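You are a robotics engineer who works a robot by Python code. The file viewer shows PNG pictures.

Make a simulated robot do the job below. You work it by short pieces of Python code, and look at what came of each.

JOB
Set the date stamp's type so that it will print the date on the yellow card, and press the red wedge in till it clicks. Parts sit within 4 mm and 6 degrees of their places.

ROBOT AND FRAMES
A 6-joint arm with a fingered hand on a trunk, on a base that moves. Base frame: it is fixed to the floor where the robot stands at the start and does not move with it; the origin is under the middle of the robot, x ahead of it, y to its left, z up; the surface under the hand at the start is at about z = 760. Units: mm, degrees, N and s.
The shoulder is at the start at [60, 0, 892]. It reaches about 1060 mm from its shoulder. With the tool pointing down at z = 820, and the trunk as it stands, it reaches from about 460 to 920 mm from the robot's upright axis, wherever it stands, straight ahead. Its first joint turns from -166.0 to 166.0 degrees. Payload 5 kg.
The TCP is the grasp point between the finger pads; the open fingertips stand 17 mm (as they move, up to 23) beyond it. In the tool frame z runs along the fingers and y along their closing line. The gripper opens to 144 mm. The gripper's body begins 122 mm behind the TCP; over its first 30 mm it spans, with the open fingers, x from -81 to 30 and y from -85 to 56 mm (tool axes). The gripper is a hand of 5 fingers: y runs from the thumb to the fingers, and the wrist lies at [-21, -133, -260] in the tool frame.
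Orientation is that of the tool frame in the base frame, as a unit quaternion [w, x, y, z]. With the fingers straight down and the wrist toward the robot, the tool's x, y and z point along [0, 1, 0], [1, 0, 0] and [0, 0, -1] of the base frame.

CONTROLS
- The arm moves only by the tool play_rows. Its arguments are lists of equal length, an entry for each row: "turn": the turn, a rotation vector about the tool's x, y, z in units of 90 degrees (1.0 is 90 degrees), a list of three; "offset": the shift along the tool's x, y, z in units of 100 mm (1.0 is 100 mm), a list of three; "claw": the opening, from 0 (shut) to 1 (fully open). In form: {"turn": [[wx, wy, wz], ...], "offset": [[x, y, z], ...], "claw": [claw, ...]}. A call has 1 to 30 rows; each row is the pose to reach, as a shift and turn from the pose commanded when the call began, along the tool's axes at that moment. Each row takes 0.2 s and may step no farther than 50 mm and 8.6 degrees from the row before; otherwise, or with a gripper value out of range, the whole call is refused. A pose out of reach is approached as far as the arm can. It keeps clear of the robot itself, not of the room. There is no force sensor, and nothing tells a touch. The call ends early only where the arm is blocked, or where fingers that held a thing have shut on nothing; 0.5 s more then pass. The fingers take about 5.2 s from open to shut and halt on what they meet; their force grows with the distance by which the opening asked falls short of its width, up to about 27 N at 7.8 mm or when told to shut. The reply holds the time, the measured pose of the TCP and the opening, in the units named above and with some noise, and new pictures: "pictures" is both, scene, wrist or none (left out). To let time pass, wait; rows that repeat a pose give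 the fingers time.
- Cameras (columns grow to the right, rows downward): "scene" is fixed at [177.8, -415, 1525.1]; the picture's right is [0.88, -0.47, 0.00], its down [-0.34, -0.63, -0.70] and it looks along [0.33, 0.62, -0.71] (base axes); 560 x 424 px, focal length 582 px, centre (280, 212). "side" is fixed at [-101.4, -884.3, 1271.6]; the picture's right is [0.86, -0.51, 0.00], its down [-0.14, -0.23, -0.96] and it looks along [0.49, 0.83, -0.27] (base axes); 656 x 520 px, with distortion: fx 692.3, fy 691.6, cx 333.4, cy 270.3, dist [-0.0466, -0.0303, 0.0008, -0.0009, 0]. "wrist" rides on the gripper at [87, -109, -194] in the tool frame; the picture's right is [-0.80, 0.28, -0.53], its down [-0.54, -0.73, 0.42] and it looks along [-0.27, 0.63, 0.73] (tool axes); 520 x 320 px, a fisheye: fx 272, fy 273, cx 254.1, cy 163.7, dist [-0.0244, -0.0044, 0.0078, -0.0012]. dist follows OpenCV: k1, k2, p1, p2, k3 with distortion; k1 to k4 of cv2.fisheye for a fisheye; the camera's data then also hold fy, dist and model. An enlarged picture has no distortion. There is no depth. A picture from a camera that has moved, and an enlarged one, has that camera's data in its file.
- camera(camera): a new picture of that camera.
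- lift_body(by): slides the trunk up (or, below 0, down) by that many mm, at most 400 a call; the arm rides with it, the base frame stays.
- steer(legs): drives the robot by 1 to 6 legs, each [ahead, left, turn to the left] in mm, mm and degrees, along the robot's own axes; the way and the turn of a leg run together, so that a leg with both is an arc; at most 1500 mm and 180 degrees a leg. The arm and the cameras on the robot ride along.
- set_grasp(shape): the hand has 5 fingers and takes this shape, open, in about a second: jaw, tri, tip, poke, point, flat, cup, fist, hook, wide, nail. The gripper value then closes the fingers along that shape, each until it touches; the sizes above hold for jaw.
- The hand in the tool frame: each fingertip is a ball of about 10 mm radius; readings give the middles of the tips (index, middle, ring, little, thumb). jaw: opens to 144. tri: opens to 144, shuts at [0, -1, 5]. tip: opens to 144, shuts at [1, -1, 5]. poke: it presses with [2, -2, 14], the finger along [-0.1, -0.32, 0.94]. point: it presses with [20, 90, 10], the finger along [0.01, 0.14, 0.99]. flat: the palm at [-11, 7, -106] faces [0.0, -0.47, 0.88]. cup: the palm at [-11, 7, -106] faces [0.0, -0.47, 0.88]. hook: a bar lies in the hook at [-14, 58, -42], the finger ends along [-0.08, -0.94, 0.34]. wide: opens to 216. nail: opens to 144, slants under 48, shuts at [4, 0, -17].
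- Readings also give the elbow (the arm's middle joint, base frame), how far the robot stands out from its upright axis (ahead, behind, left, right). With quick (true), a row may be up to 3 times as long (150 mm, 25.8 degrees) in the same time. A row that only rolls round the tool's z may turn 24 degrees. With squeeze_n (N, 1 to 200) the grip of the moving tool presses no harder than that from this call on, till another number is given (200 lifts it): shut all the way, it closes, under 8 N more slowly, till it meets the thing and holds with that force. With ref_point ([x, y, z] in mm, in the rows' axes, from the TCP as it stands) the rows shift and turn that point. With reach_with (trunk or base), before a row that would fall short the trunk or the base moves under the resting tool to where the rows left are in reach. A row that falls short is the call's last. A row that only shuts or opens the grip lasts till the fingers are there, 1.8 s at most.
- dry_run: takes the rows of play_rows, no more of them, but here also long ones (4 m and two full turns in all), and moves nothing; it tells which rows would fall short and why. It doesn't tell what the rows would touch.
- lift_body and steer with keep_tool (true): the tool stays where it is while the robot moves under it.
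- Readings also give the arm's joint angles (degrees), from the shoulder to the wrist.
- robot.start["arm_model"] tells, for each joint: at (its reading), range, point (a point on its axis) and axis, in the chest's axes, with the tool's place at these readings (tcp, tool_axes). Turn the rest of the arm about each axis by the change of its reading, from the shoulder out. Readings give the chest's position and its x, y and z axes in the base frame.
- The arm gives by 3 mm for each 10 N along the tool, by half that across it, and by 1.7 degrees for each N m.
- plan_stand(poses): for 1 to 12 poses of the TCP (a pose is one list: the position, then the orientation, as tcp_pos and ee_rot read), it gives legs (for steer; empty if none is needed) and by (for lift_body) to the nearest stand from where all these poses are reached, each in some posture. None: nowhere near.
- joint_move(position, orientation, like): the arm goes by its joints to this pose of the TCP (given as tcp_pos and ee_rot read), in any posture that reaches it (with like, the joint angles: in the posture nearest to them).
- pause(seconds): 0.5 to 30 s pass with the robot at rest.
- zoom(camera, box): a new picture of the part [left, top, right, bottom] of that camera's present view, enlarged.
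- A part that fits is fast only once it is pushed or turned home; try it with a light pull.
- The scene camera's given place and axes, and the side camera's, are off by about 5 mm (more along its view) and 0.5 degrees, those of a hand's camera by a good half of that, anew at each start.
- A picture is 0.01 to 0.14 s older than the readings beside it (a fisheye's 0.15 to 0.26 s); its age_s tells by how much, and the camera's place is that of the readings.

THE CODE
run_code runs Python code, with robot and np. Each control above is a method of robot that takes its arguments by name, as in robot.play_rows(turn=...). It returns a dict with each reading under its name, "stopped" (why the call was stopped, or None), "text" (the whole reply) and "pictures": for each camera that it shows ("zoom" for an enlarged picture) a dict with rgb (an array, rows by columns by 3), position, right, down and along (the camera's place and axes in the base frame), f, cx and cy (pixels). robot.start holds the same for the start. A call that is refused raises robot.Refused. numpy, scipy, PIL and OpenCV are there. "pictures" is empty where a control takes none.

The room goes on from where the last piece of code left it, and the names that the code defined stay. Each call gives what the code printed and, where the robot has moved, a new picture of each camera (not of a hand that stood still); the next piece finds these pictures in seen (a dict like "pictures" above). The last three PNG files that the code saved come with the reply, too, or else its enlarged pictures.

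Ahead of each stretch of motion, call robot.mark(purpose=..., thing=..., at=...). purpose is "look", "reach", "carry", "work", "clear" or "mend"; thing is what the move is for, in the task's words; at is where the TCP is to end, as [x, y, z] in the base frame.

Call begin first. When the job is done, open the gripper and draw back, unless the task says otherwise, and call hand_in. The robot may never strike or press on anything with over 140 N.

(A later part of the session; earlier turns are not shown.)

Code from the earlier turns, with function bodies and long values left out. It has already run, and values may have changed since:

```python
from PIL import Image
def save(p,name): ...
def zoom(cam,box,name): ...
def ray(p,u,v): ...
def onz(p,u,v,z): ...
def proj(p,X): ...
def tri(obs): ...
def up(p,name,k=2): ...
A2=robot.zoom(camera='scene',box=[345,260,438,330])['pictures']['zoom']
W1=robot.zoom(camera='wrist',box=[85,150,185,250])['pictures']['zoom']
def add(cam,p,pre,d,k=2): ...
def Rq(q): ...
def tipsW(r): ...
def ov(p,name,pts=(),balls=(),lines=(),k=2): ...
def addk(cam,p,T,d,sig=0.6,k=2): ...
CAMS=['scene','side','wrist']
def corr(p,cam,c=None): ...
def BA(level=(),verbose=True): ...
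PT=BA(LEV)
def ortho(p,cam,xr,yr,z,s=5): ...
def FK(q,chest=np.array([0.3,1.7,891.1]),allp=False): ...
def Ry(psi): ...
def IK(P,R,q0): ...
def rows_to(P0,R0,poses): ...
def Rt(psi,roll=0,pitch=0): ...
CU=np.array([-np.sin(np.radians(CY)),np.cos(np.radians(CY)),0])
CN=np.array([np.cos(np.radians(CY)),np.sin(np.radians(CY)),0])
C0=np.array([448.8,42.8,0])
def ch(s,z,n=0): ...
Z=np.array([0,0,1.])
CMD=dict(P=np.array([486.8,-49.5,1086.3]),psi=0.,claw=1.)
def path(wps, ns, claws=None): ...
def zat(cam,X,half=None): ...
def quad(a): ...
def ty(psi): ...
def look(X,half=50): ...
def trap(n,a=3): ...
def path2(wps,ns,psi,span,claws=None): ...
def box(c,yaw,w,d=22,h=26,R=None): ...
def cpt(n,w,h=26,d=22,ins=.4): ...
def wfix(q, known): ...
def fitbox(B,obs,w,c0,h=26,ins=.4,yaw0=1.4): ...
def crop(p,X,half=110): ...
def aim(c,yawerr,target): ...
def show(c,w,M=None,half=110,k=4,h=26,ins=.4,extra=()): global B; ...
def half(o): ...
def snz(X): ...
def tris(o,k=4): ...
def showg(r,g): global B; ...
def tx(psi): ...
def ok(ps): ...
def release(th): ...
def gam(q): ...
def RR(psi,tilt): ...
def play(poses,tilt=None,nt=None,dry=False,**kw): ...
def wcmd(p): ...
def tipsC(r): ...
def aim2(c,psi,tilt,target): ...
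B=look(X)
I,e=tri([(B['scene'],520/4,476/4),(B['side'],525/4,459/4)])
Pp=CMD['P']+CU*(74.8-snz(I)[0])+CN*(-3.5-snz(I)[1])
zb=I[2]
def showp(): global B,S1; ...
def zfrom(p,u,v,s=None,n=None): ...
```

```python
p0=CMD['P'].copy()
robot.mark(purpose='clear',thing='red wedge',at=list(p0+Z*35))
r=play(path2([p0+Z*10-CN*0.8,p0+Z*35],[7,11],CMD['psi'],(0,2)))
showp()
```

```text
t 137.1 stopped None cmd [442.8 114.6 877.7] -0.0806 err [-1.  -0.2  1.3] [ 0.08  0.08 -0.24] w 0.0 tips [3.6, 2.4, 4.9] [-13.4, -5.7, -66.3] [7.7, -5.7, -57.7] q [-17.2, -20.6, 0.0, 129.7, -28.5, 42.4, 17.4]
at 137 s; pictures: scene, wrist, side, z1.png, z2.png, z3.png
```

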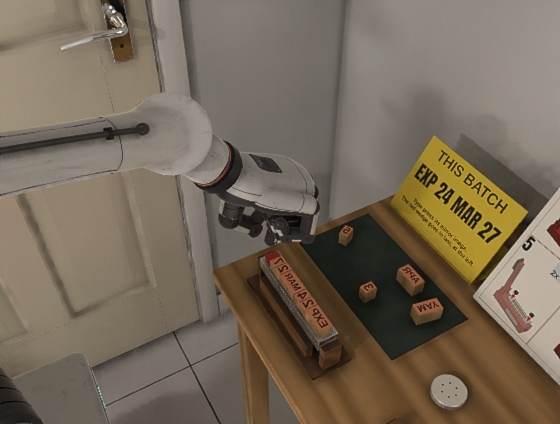

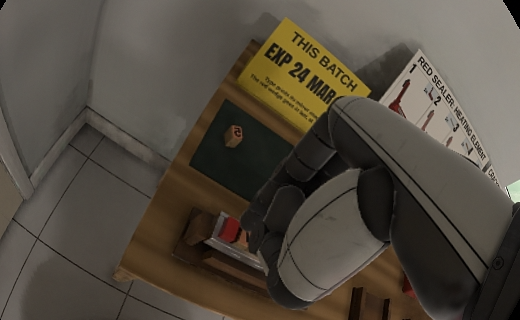

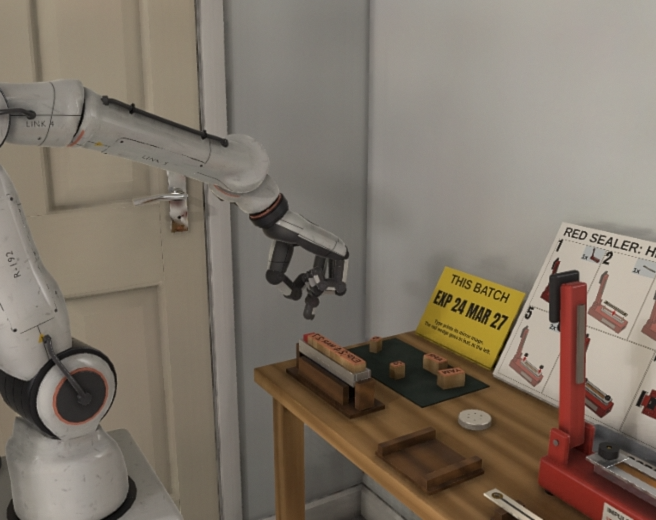

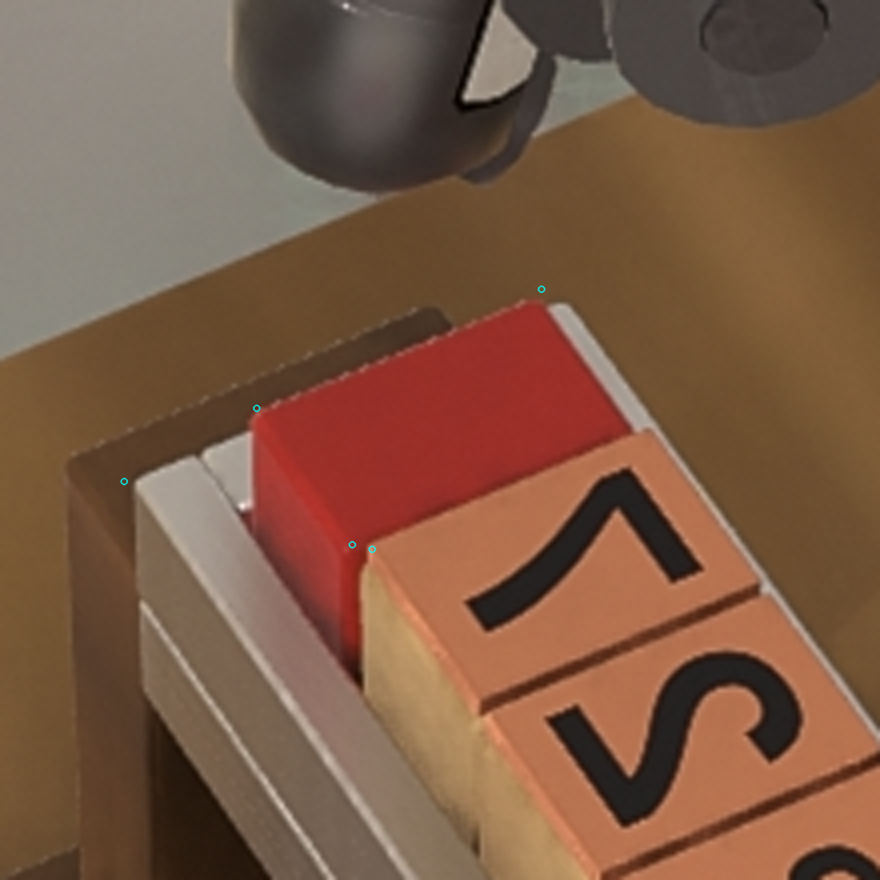

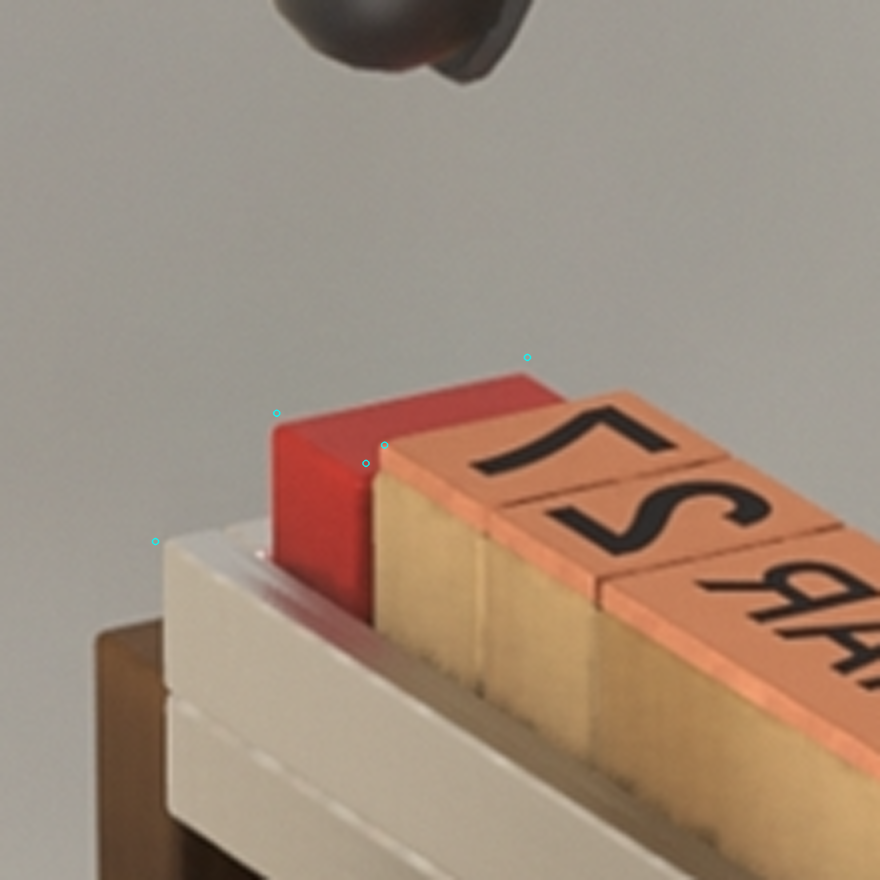

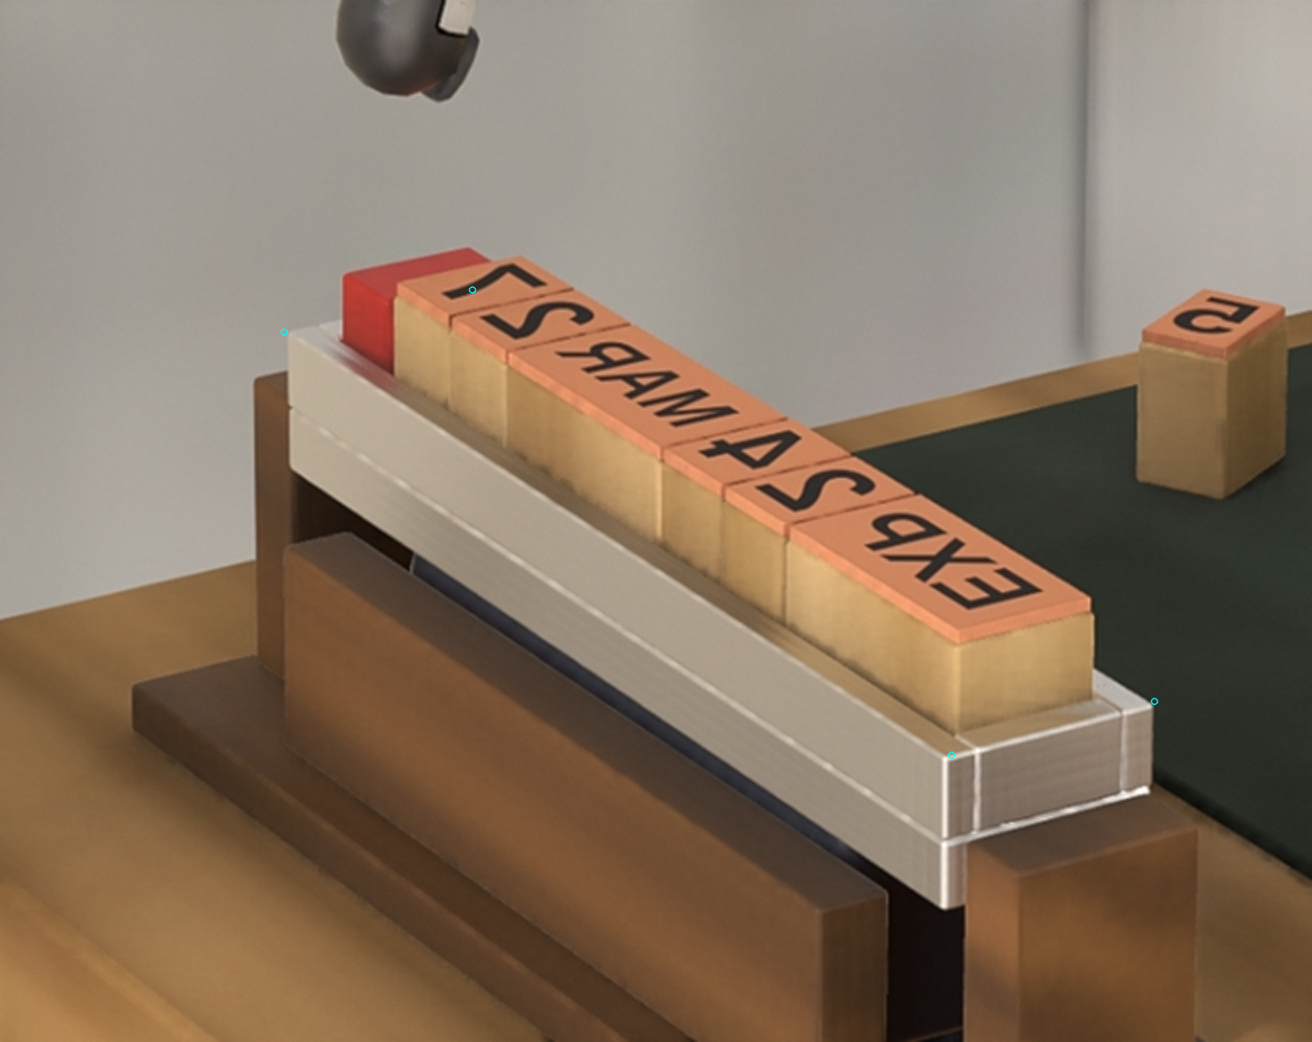

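```python
tris(dict(scene=dict(T=(538,299),L=(252,417),S=(369,548),C=(137,482)),side=dict(T=(523,372),L=(273,428),S=(381,446),C=(166,543))))
Bseat=dict(B)
gp=ch(74.3,838.5,1.8)
robot.mark(purpose='reach',thing='red wedge',at=list(gp))
r=robot.set_grasp(shape='tip');CMD['claw']=1.0;print(r['t'],r['fingertips'],r['gripper_width'])
n=20
ps=path2([gp+Z*26,gp],[11,n],1.0,(0,6),claws=[(1,0.3),(n,0.24)])
r=play(ps,dry=True)
print(r['fingertips'])
showp()
```

```text
T [ 80.95  11.38 835.9 ] [0. 0.]
L [ 81.47  -9.91 835.6 ] [0. 0.]
S [ 64.67 -10.32 839.7 ] [0. 0.]
C [ 88.   -15.35 825.5 ] [0. 0.]
138.0 [[0.2, 77.3, 4.9], [-13.4, -5.7, -66.3], [-35.1, -10.2, -78.9], [-53.0, -12.0, -87.4], [1.4, -79.3, 4.0]] 134.3
t 142.5 stopped None cmd [448.8 117.1 838.5] 1.0 err [ 0.8 -0.1  0.3] [-0.08  0.24 -0.35] w 35.6 tips [-0.1, 27.7, 5.1] [-12.1, -5.4, -67.1] [-0.3, -28.2, 4.7] q [-16.9, -17.3, 0.0, 132.8, -28.3, 35.0, 20.9]
[[-0.1, 27.7, 5.1], [-12.1, -5.4, -67.1], [-35.1, -10.2, -78.9], [-50.9, -12.7, -88.7], [-0.3, -28.2, 4.7]]
at 143 s; pictures: scene, wrist, side, z1.png, z2.png, z3.png
```

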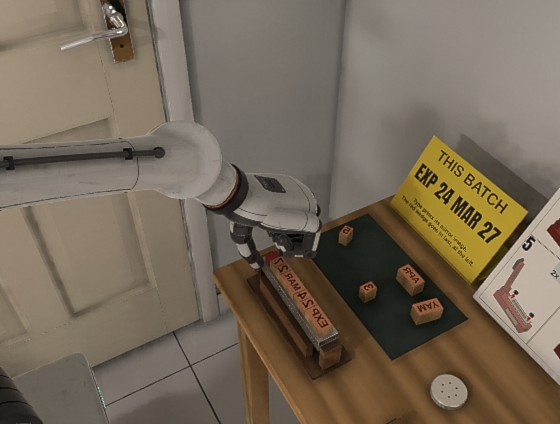

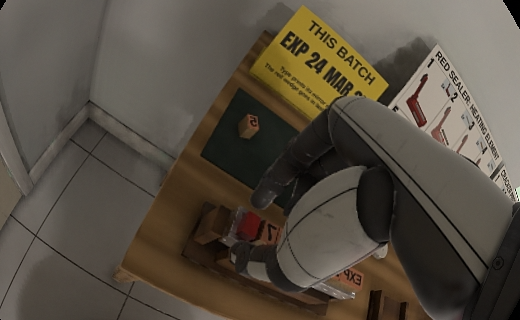

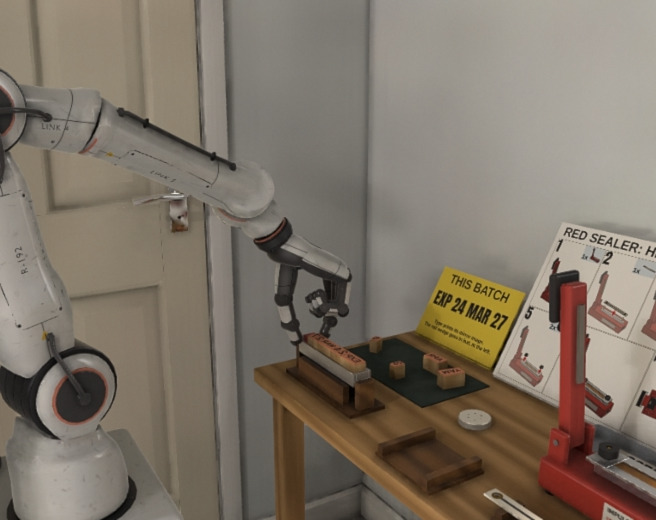

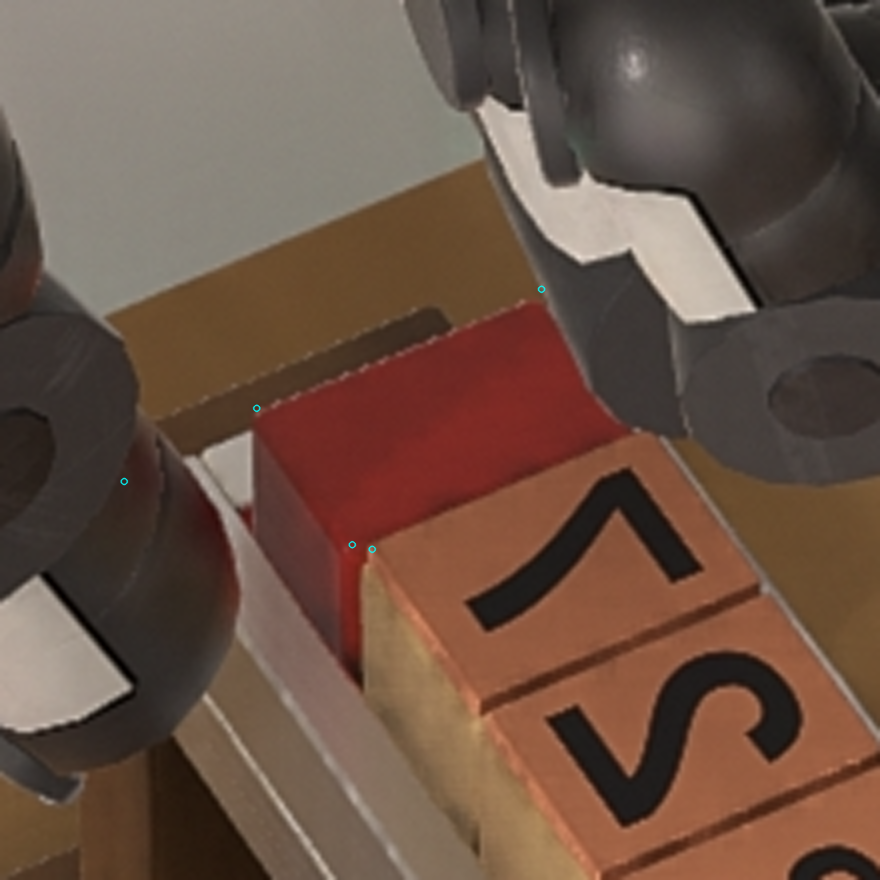

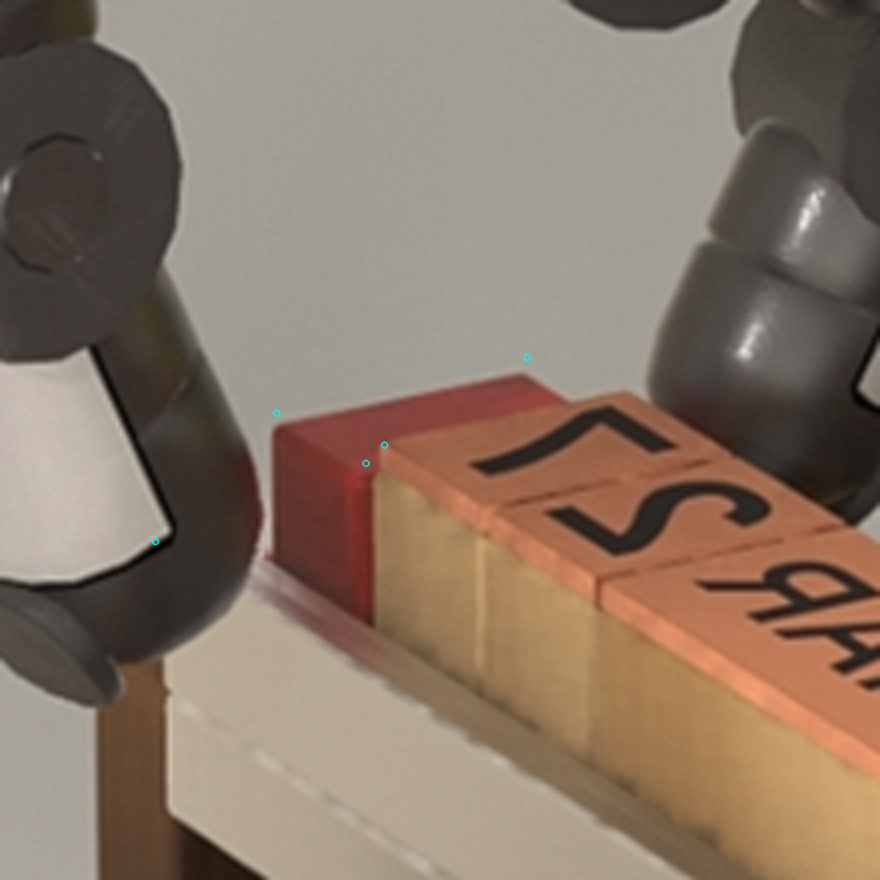

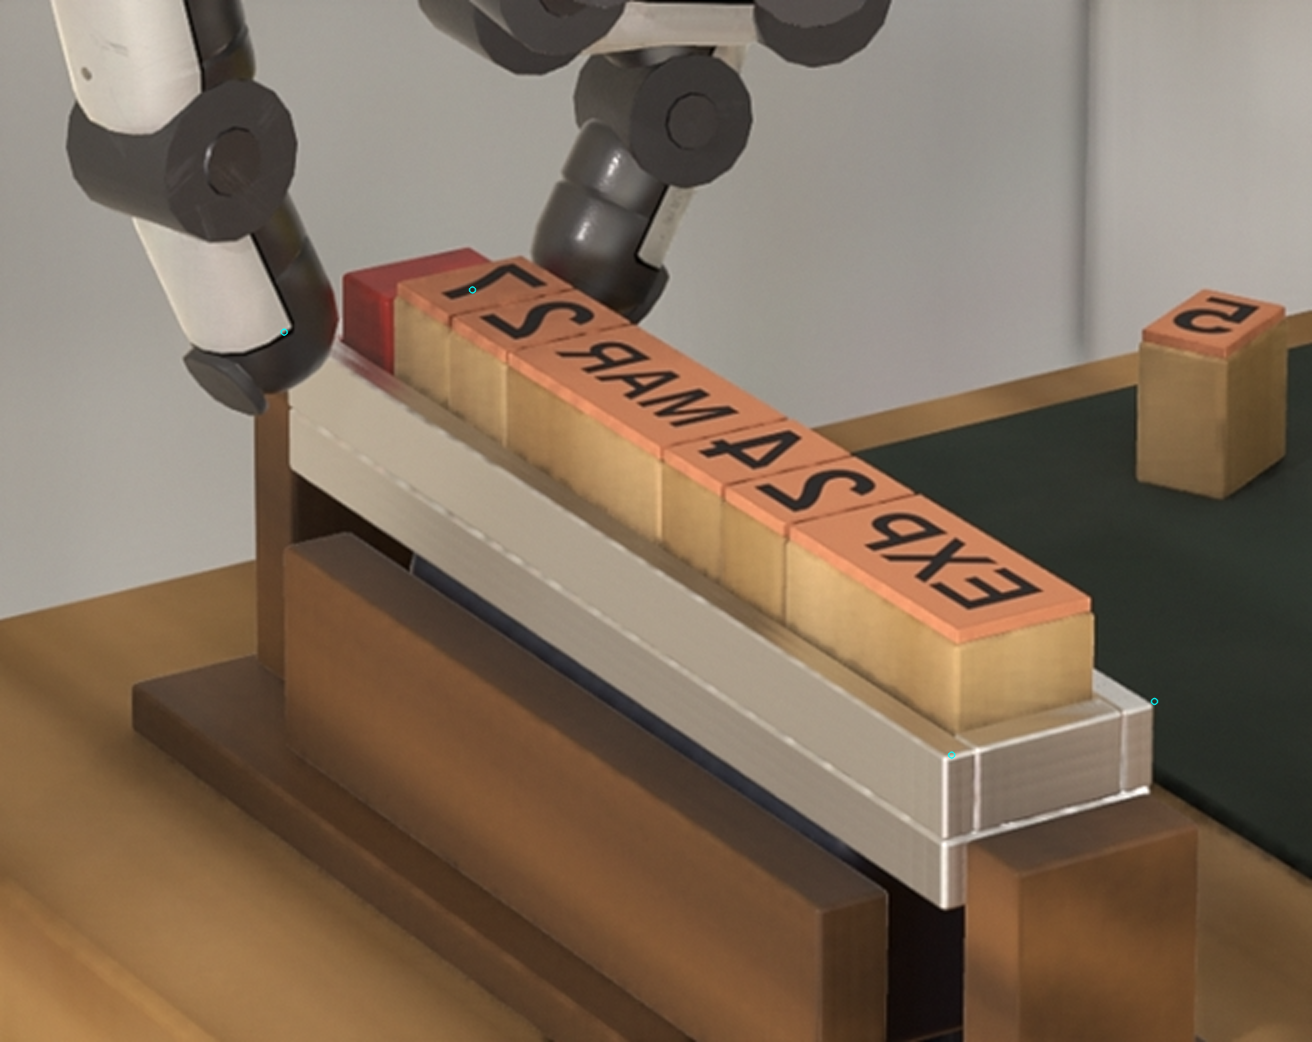

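```python
robot.mark(purpose='work',thing='red wedge',at=list(gp+Z*3))
r=play([(gp,1.0,0.0)],squeeze_n=4)
gap=r['fingertips'][0][1]-r['fingertips'][4][1];print(gap)
Bp=crop(corr(zat('side',ch(74,835)),'side'),ch(74,835),110)
if gap<44:
    r=play(path2([gp+Z*3],[3],1.0,(0,1)))
showp()
ov(Bp,'z1.png',pts=[PT['CL']],k=4)
```

```text
t 144.0 stopped None cmd [448.8 117.1 838.5] 1.0 err [ 0.8 -0.1  0.6] [-0.08  0.24 -0.35] w 23.3 tips [0.9, 19.3, 4.8] [-12.4, -4.9, -74.0] [0.3, -20.9, 3.9] q [-16.9, -17.3, 0.0, 132.8, -28.3, 35.0, 21.0]
40.2
t 144.9 stopped None cmd [448.8 117.1 841.5] 1.0 err [ 0.1 -1.3 -0.6] [-0.08  0.08 -0.35] w 23.4 tips [0.9, 19.3, 4.8] [-11.6, -4.9, -77.7] [0.3, -20.9, 3.9] q [-16.9, -17.5, 0.0, 132.6, -28.3, 35.5, 20.7]
at 145 s; pictures: scene, wrist, side, z2.png, z3.png, z1.png
```

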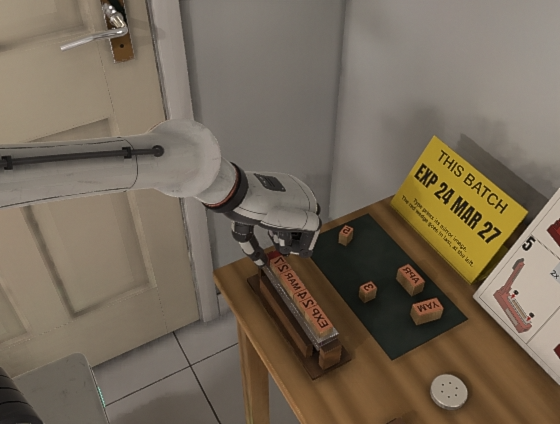

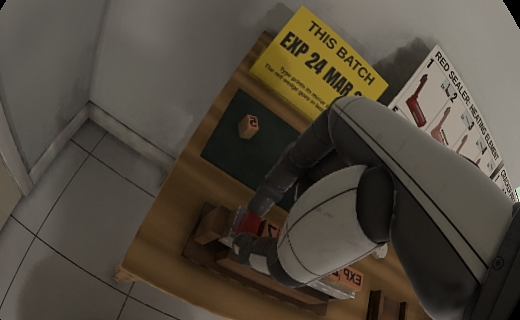

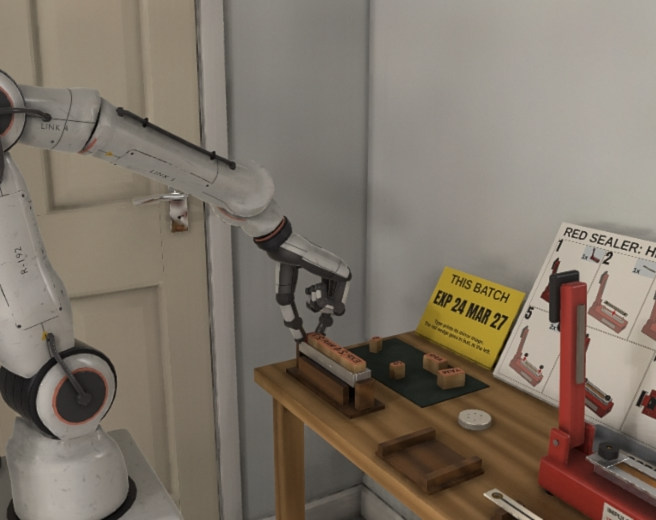

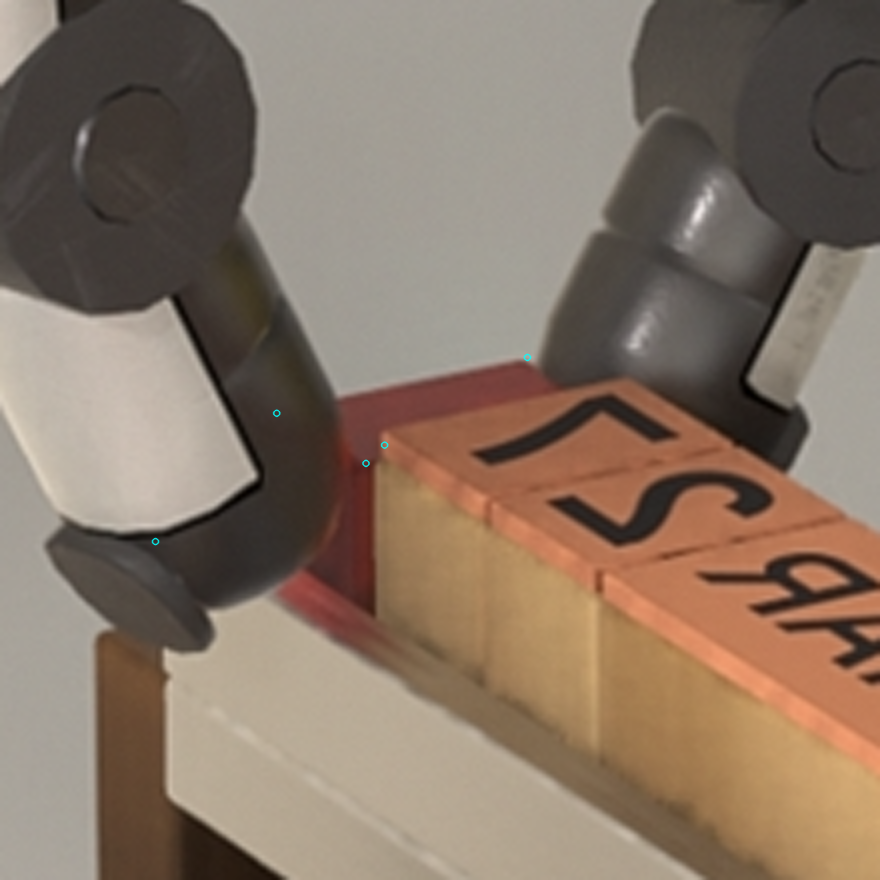

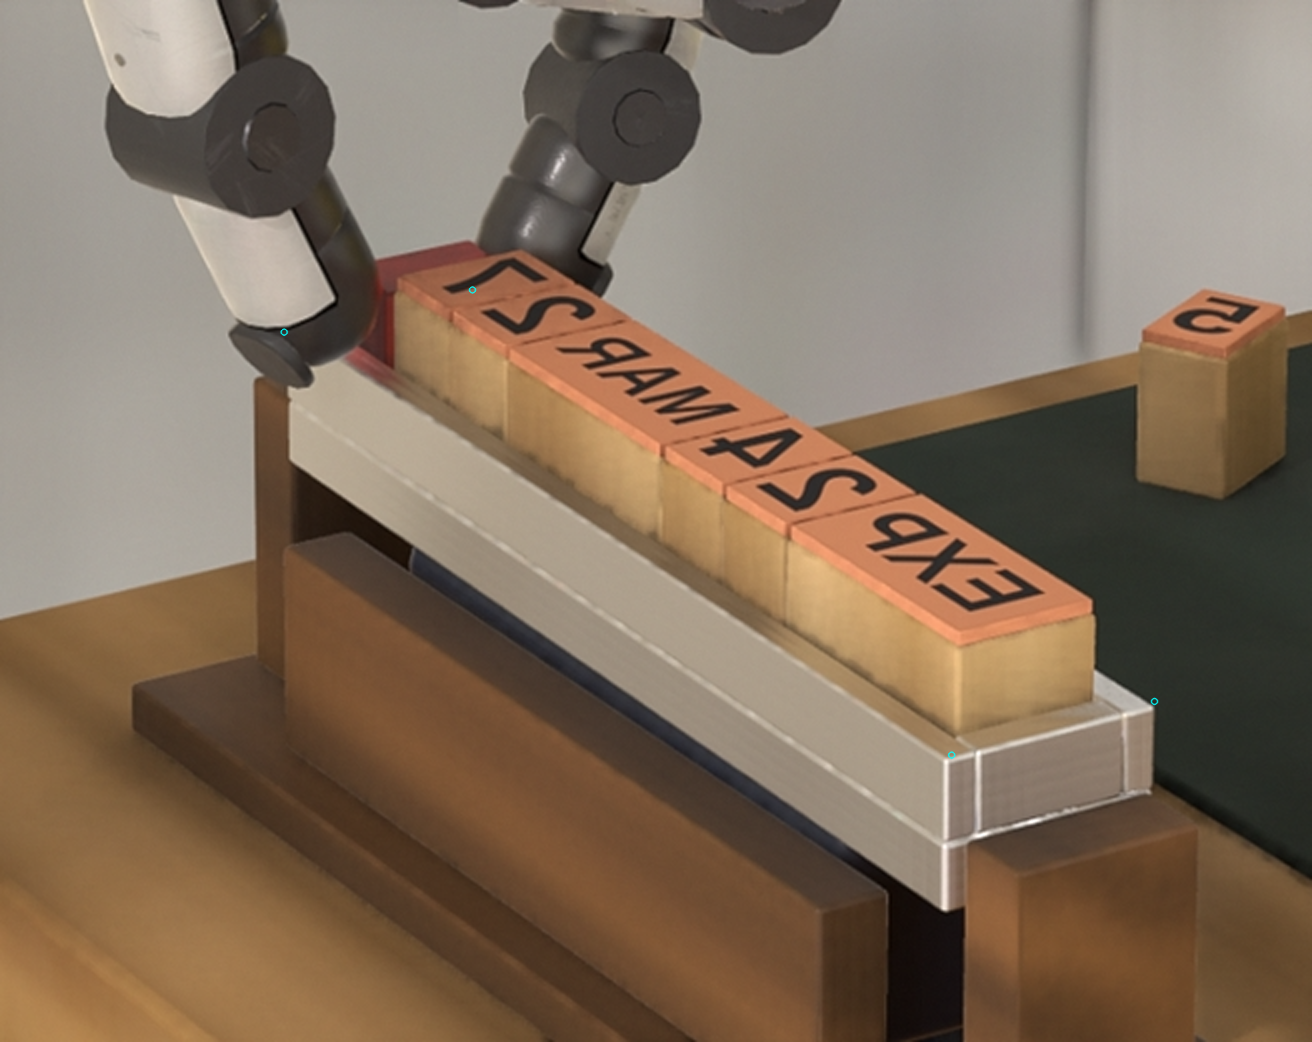

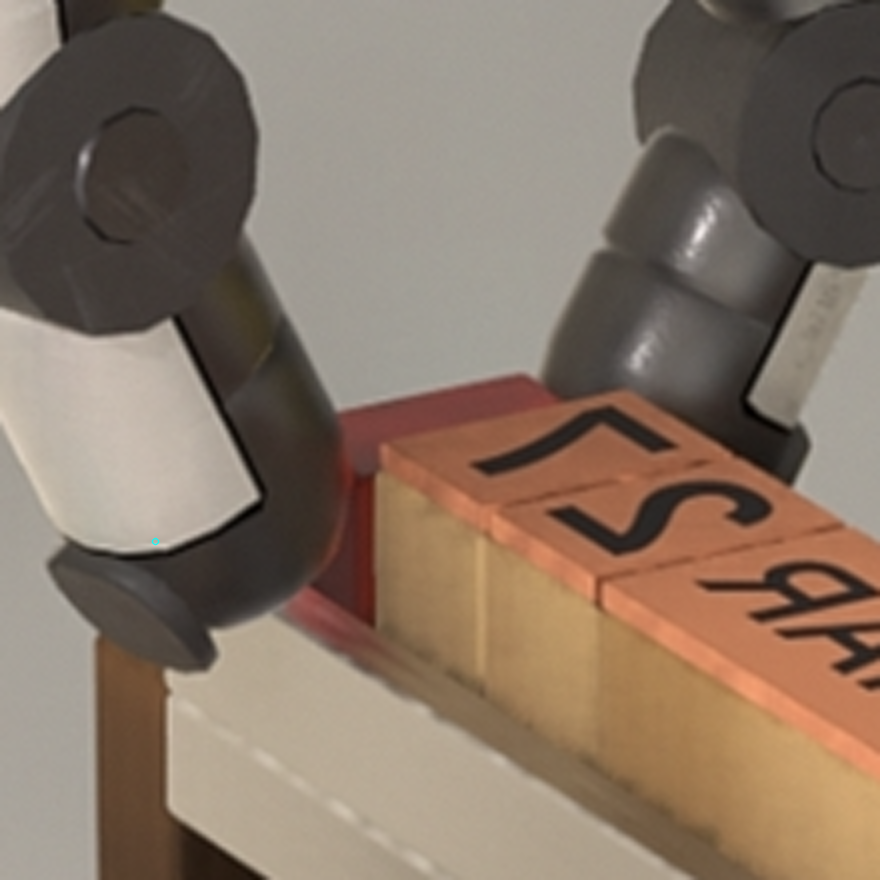

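```python
end=np.array([490,110,1020.])
robot.mark(purpose='clear',thing='red wedge',at=list(end))
r=play([(gp+Z*0.4,1.0,0.0),(gp+Z*0.4,1.0,0.28)],squeeze_n=4)
r=play(path2([gp+Z*30,end],[3,14],0.,(3,10),claws=[(3,0.4),(14,1.0)]),dry=True,squeeze_n=200)
F1=corr(zat('scene',ch(0,835),60),'scene');ov(F1,'z1.png')
Image.fromarray(ortho(zat('scene',ch(0,835),60),'scene',(420,480),(-55,140),840,6)).save('z2.png')
ov(corr(zat('side',ch(10,820)),'side'),'z3.png',pts=list(quad('C'))+[ch(80.95,835.9,11.38),ch(81.47,835.6,-9.91)])
```

```text
t 146.6 stopped None cmd [448.8 117.1 838.9] 1.0 err [ 0.  -0.5  1.1] [-0.08  0.24 -0.35] w 42.3 tips [-0.5, 31.3, 4.4] [-12.1, -6.3, -69.3] [0.3, -30.1, 3.9] q [-17.0, -17.2, 0.0, 132.6, -28.3, 35.1, 21.0]
t 149.9 stopped None cmd [ 490.  110. 1020.] 0.0 err [-0.2  0.4  0.7] [0.   0.16 0.16] w 136.1 tips [0.2, 77.3, 5.0] [-11.2, -4.6, -67.2] [0.3, -81.4, 3.1] q [-14.1, -15.0, 0.0, 105.3, -27.4, 63.3, 0.2]
at 151 s; pictures: scene, wrist, side, z1.png, z2.png, z3.png
```

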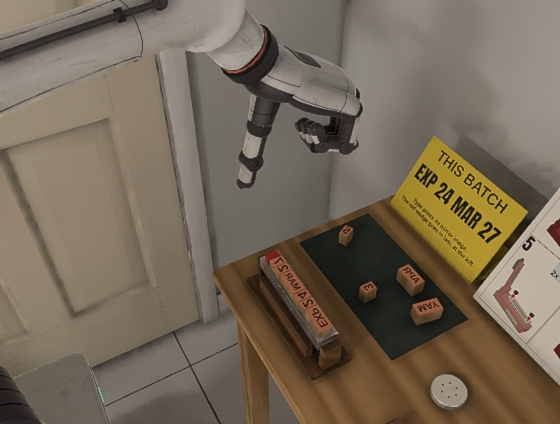

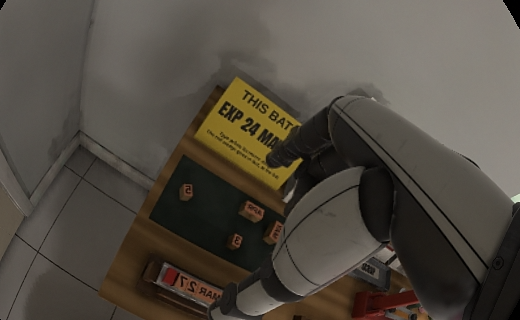

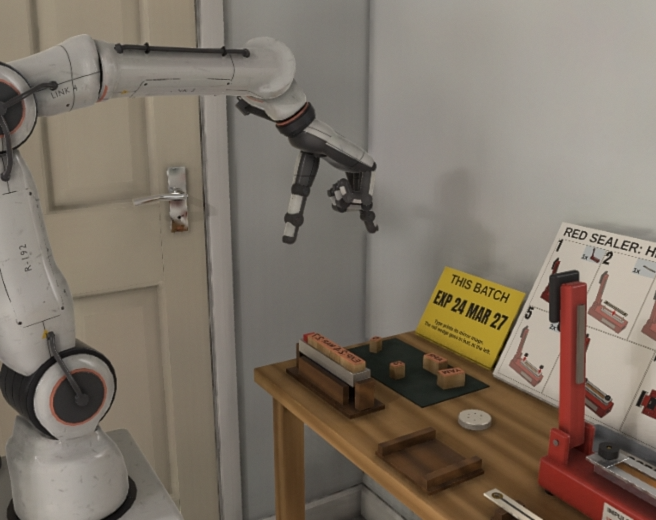

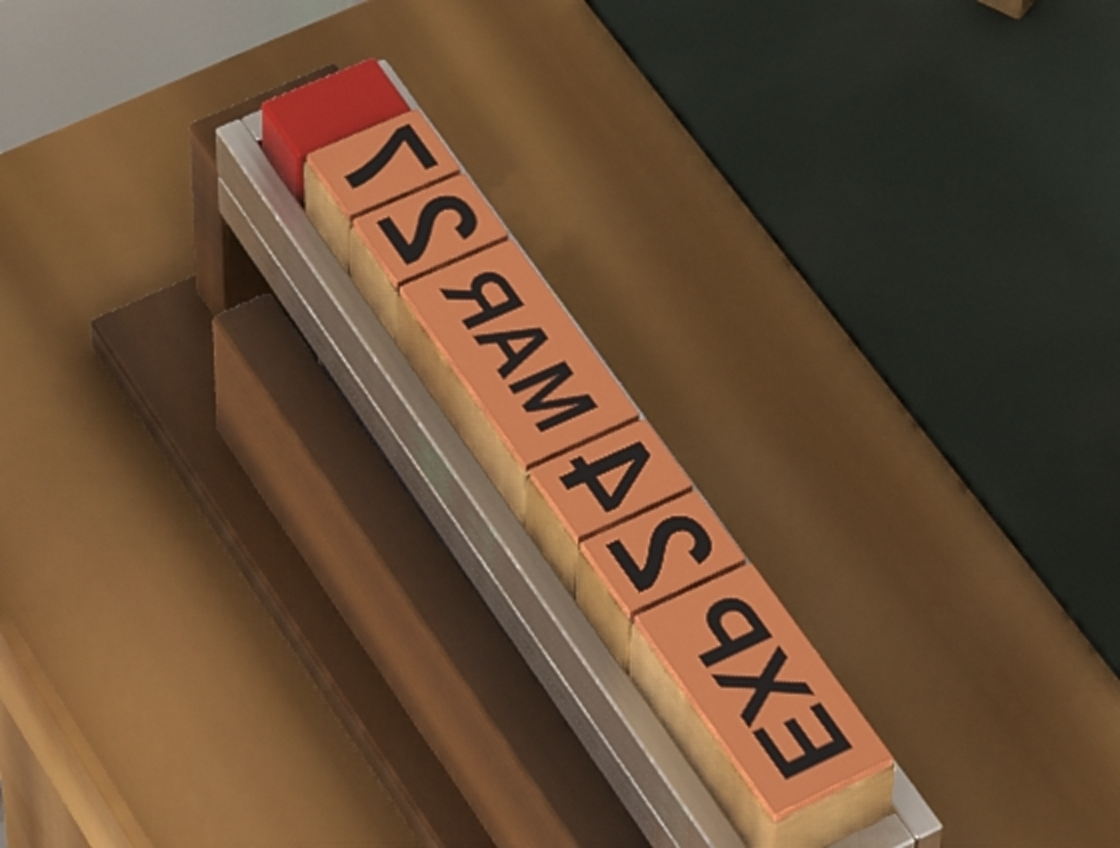

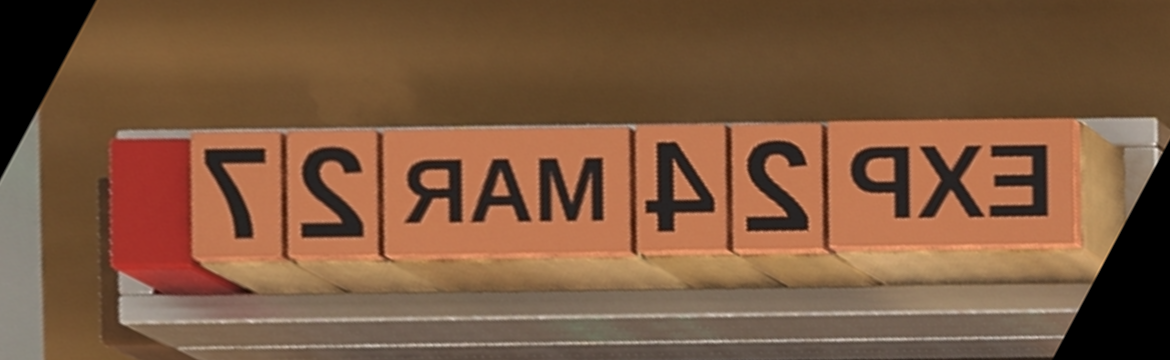

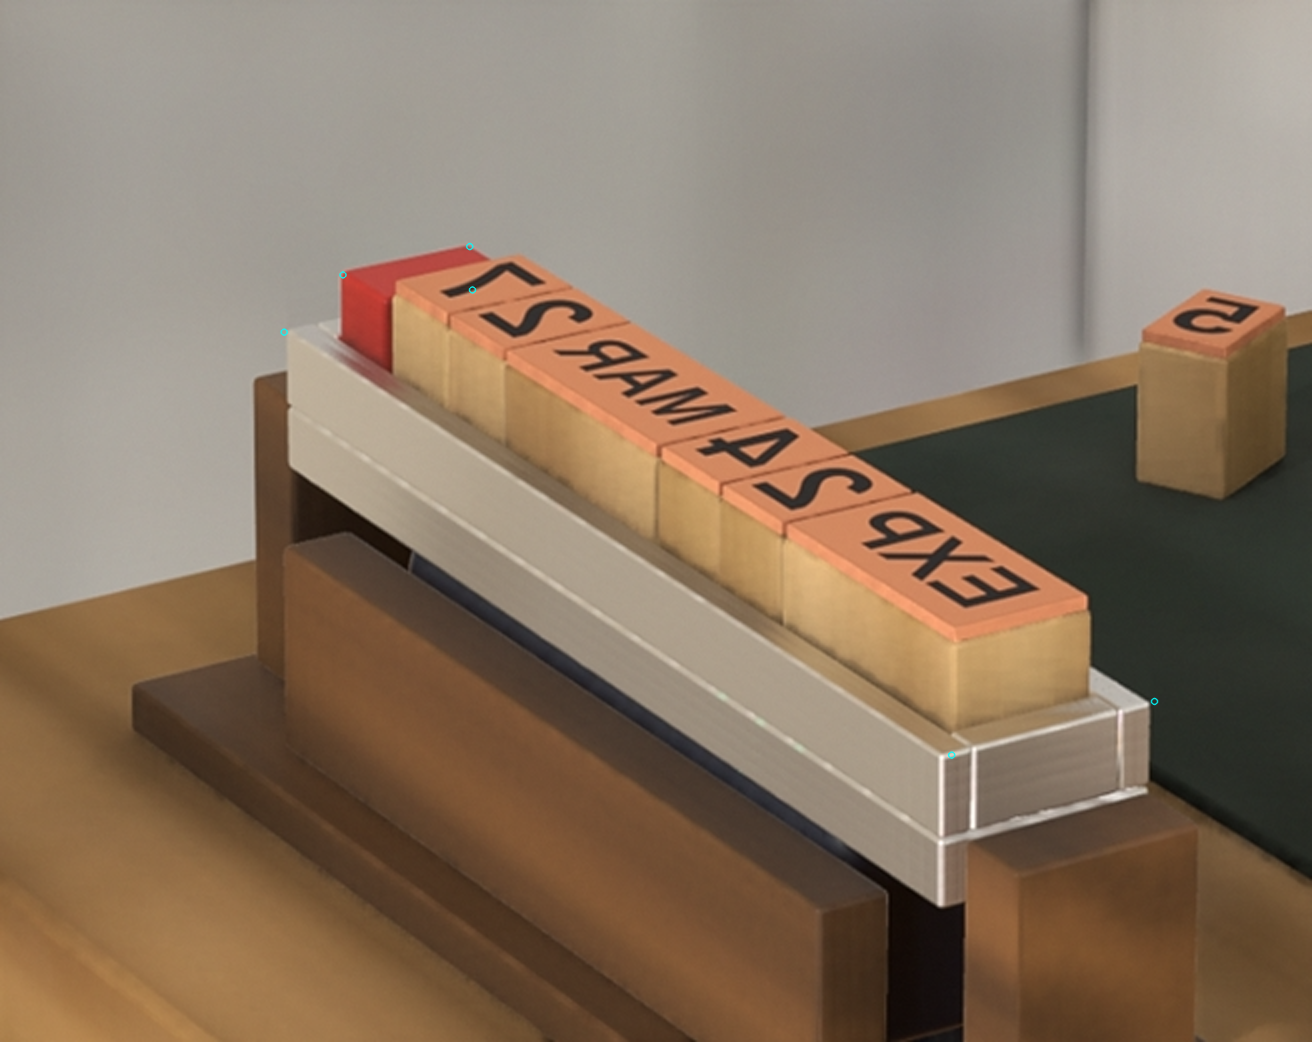

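Request:
hand_in()

```text
Handed in.
```

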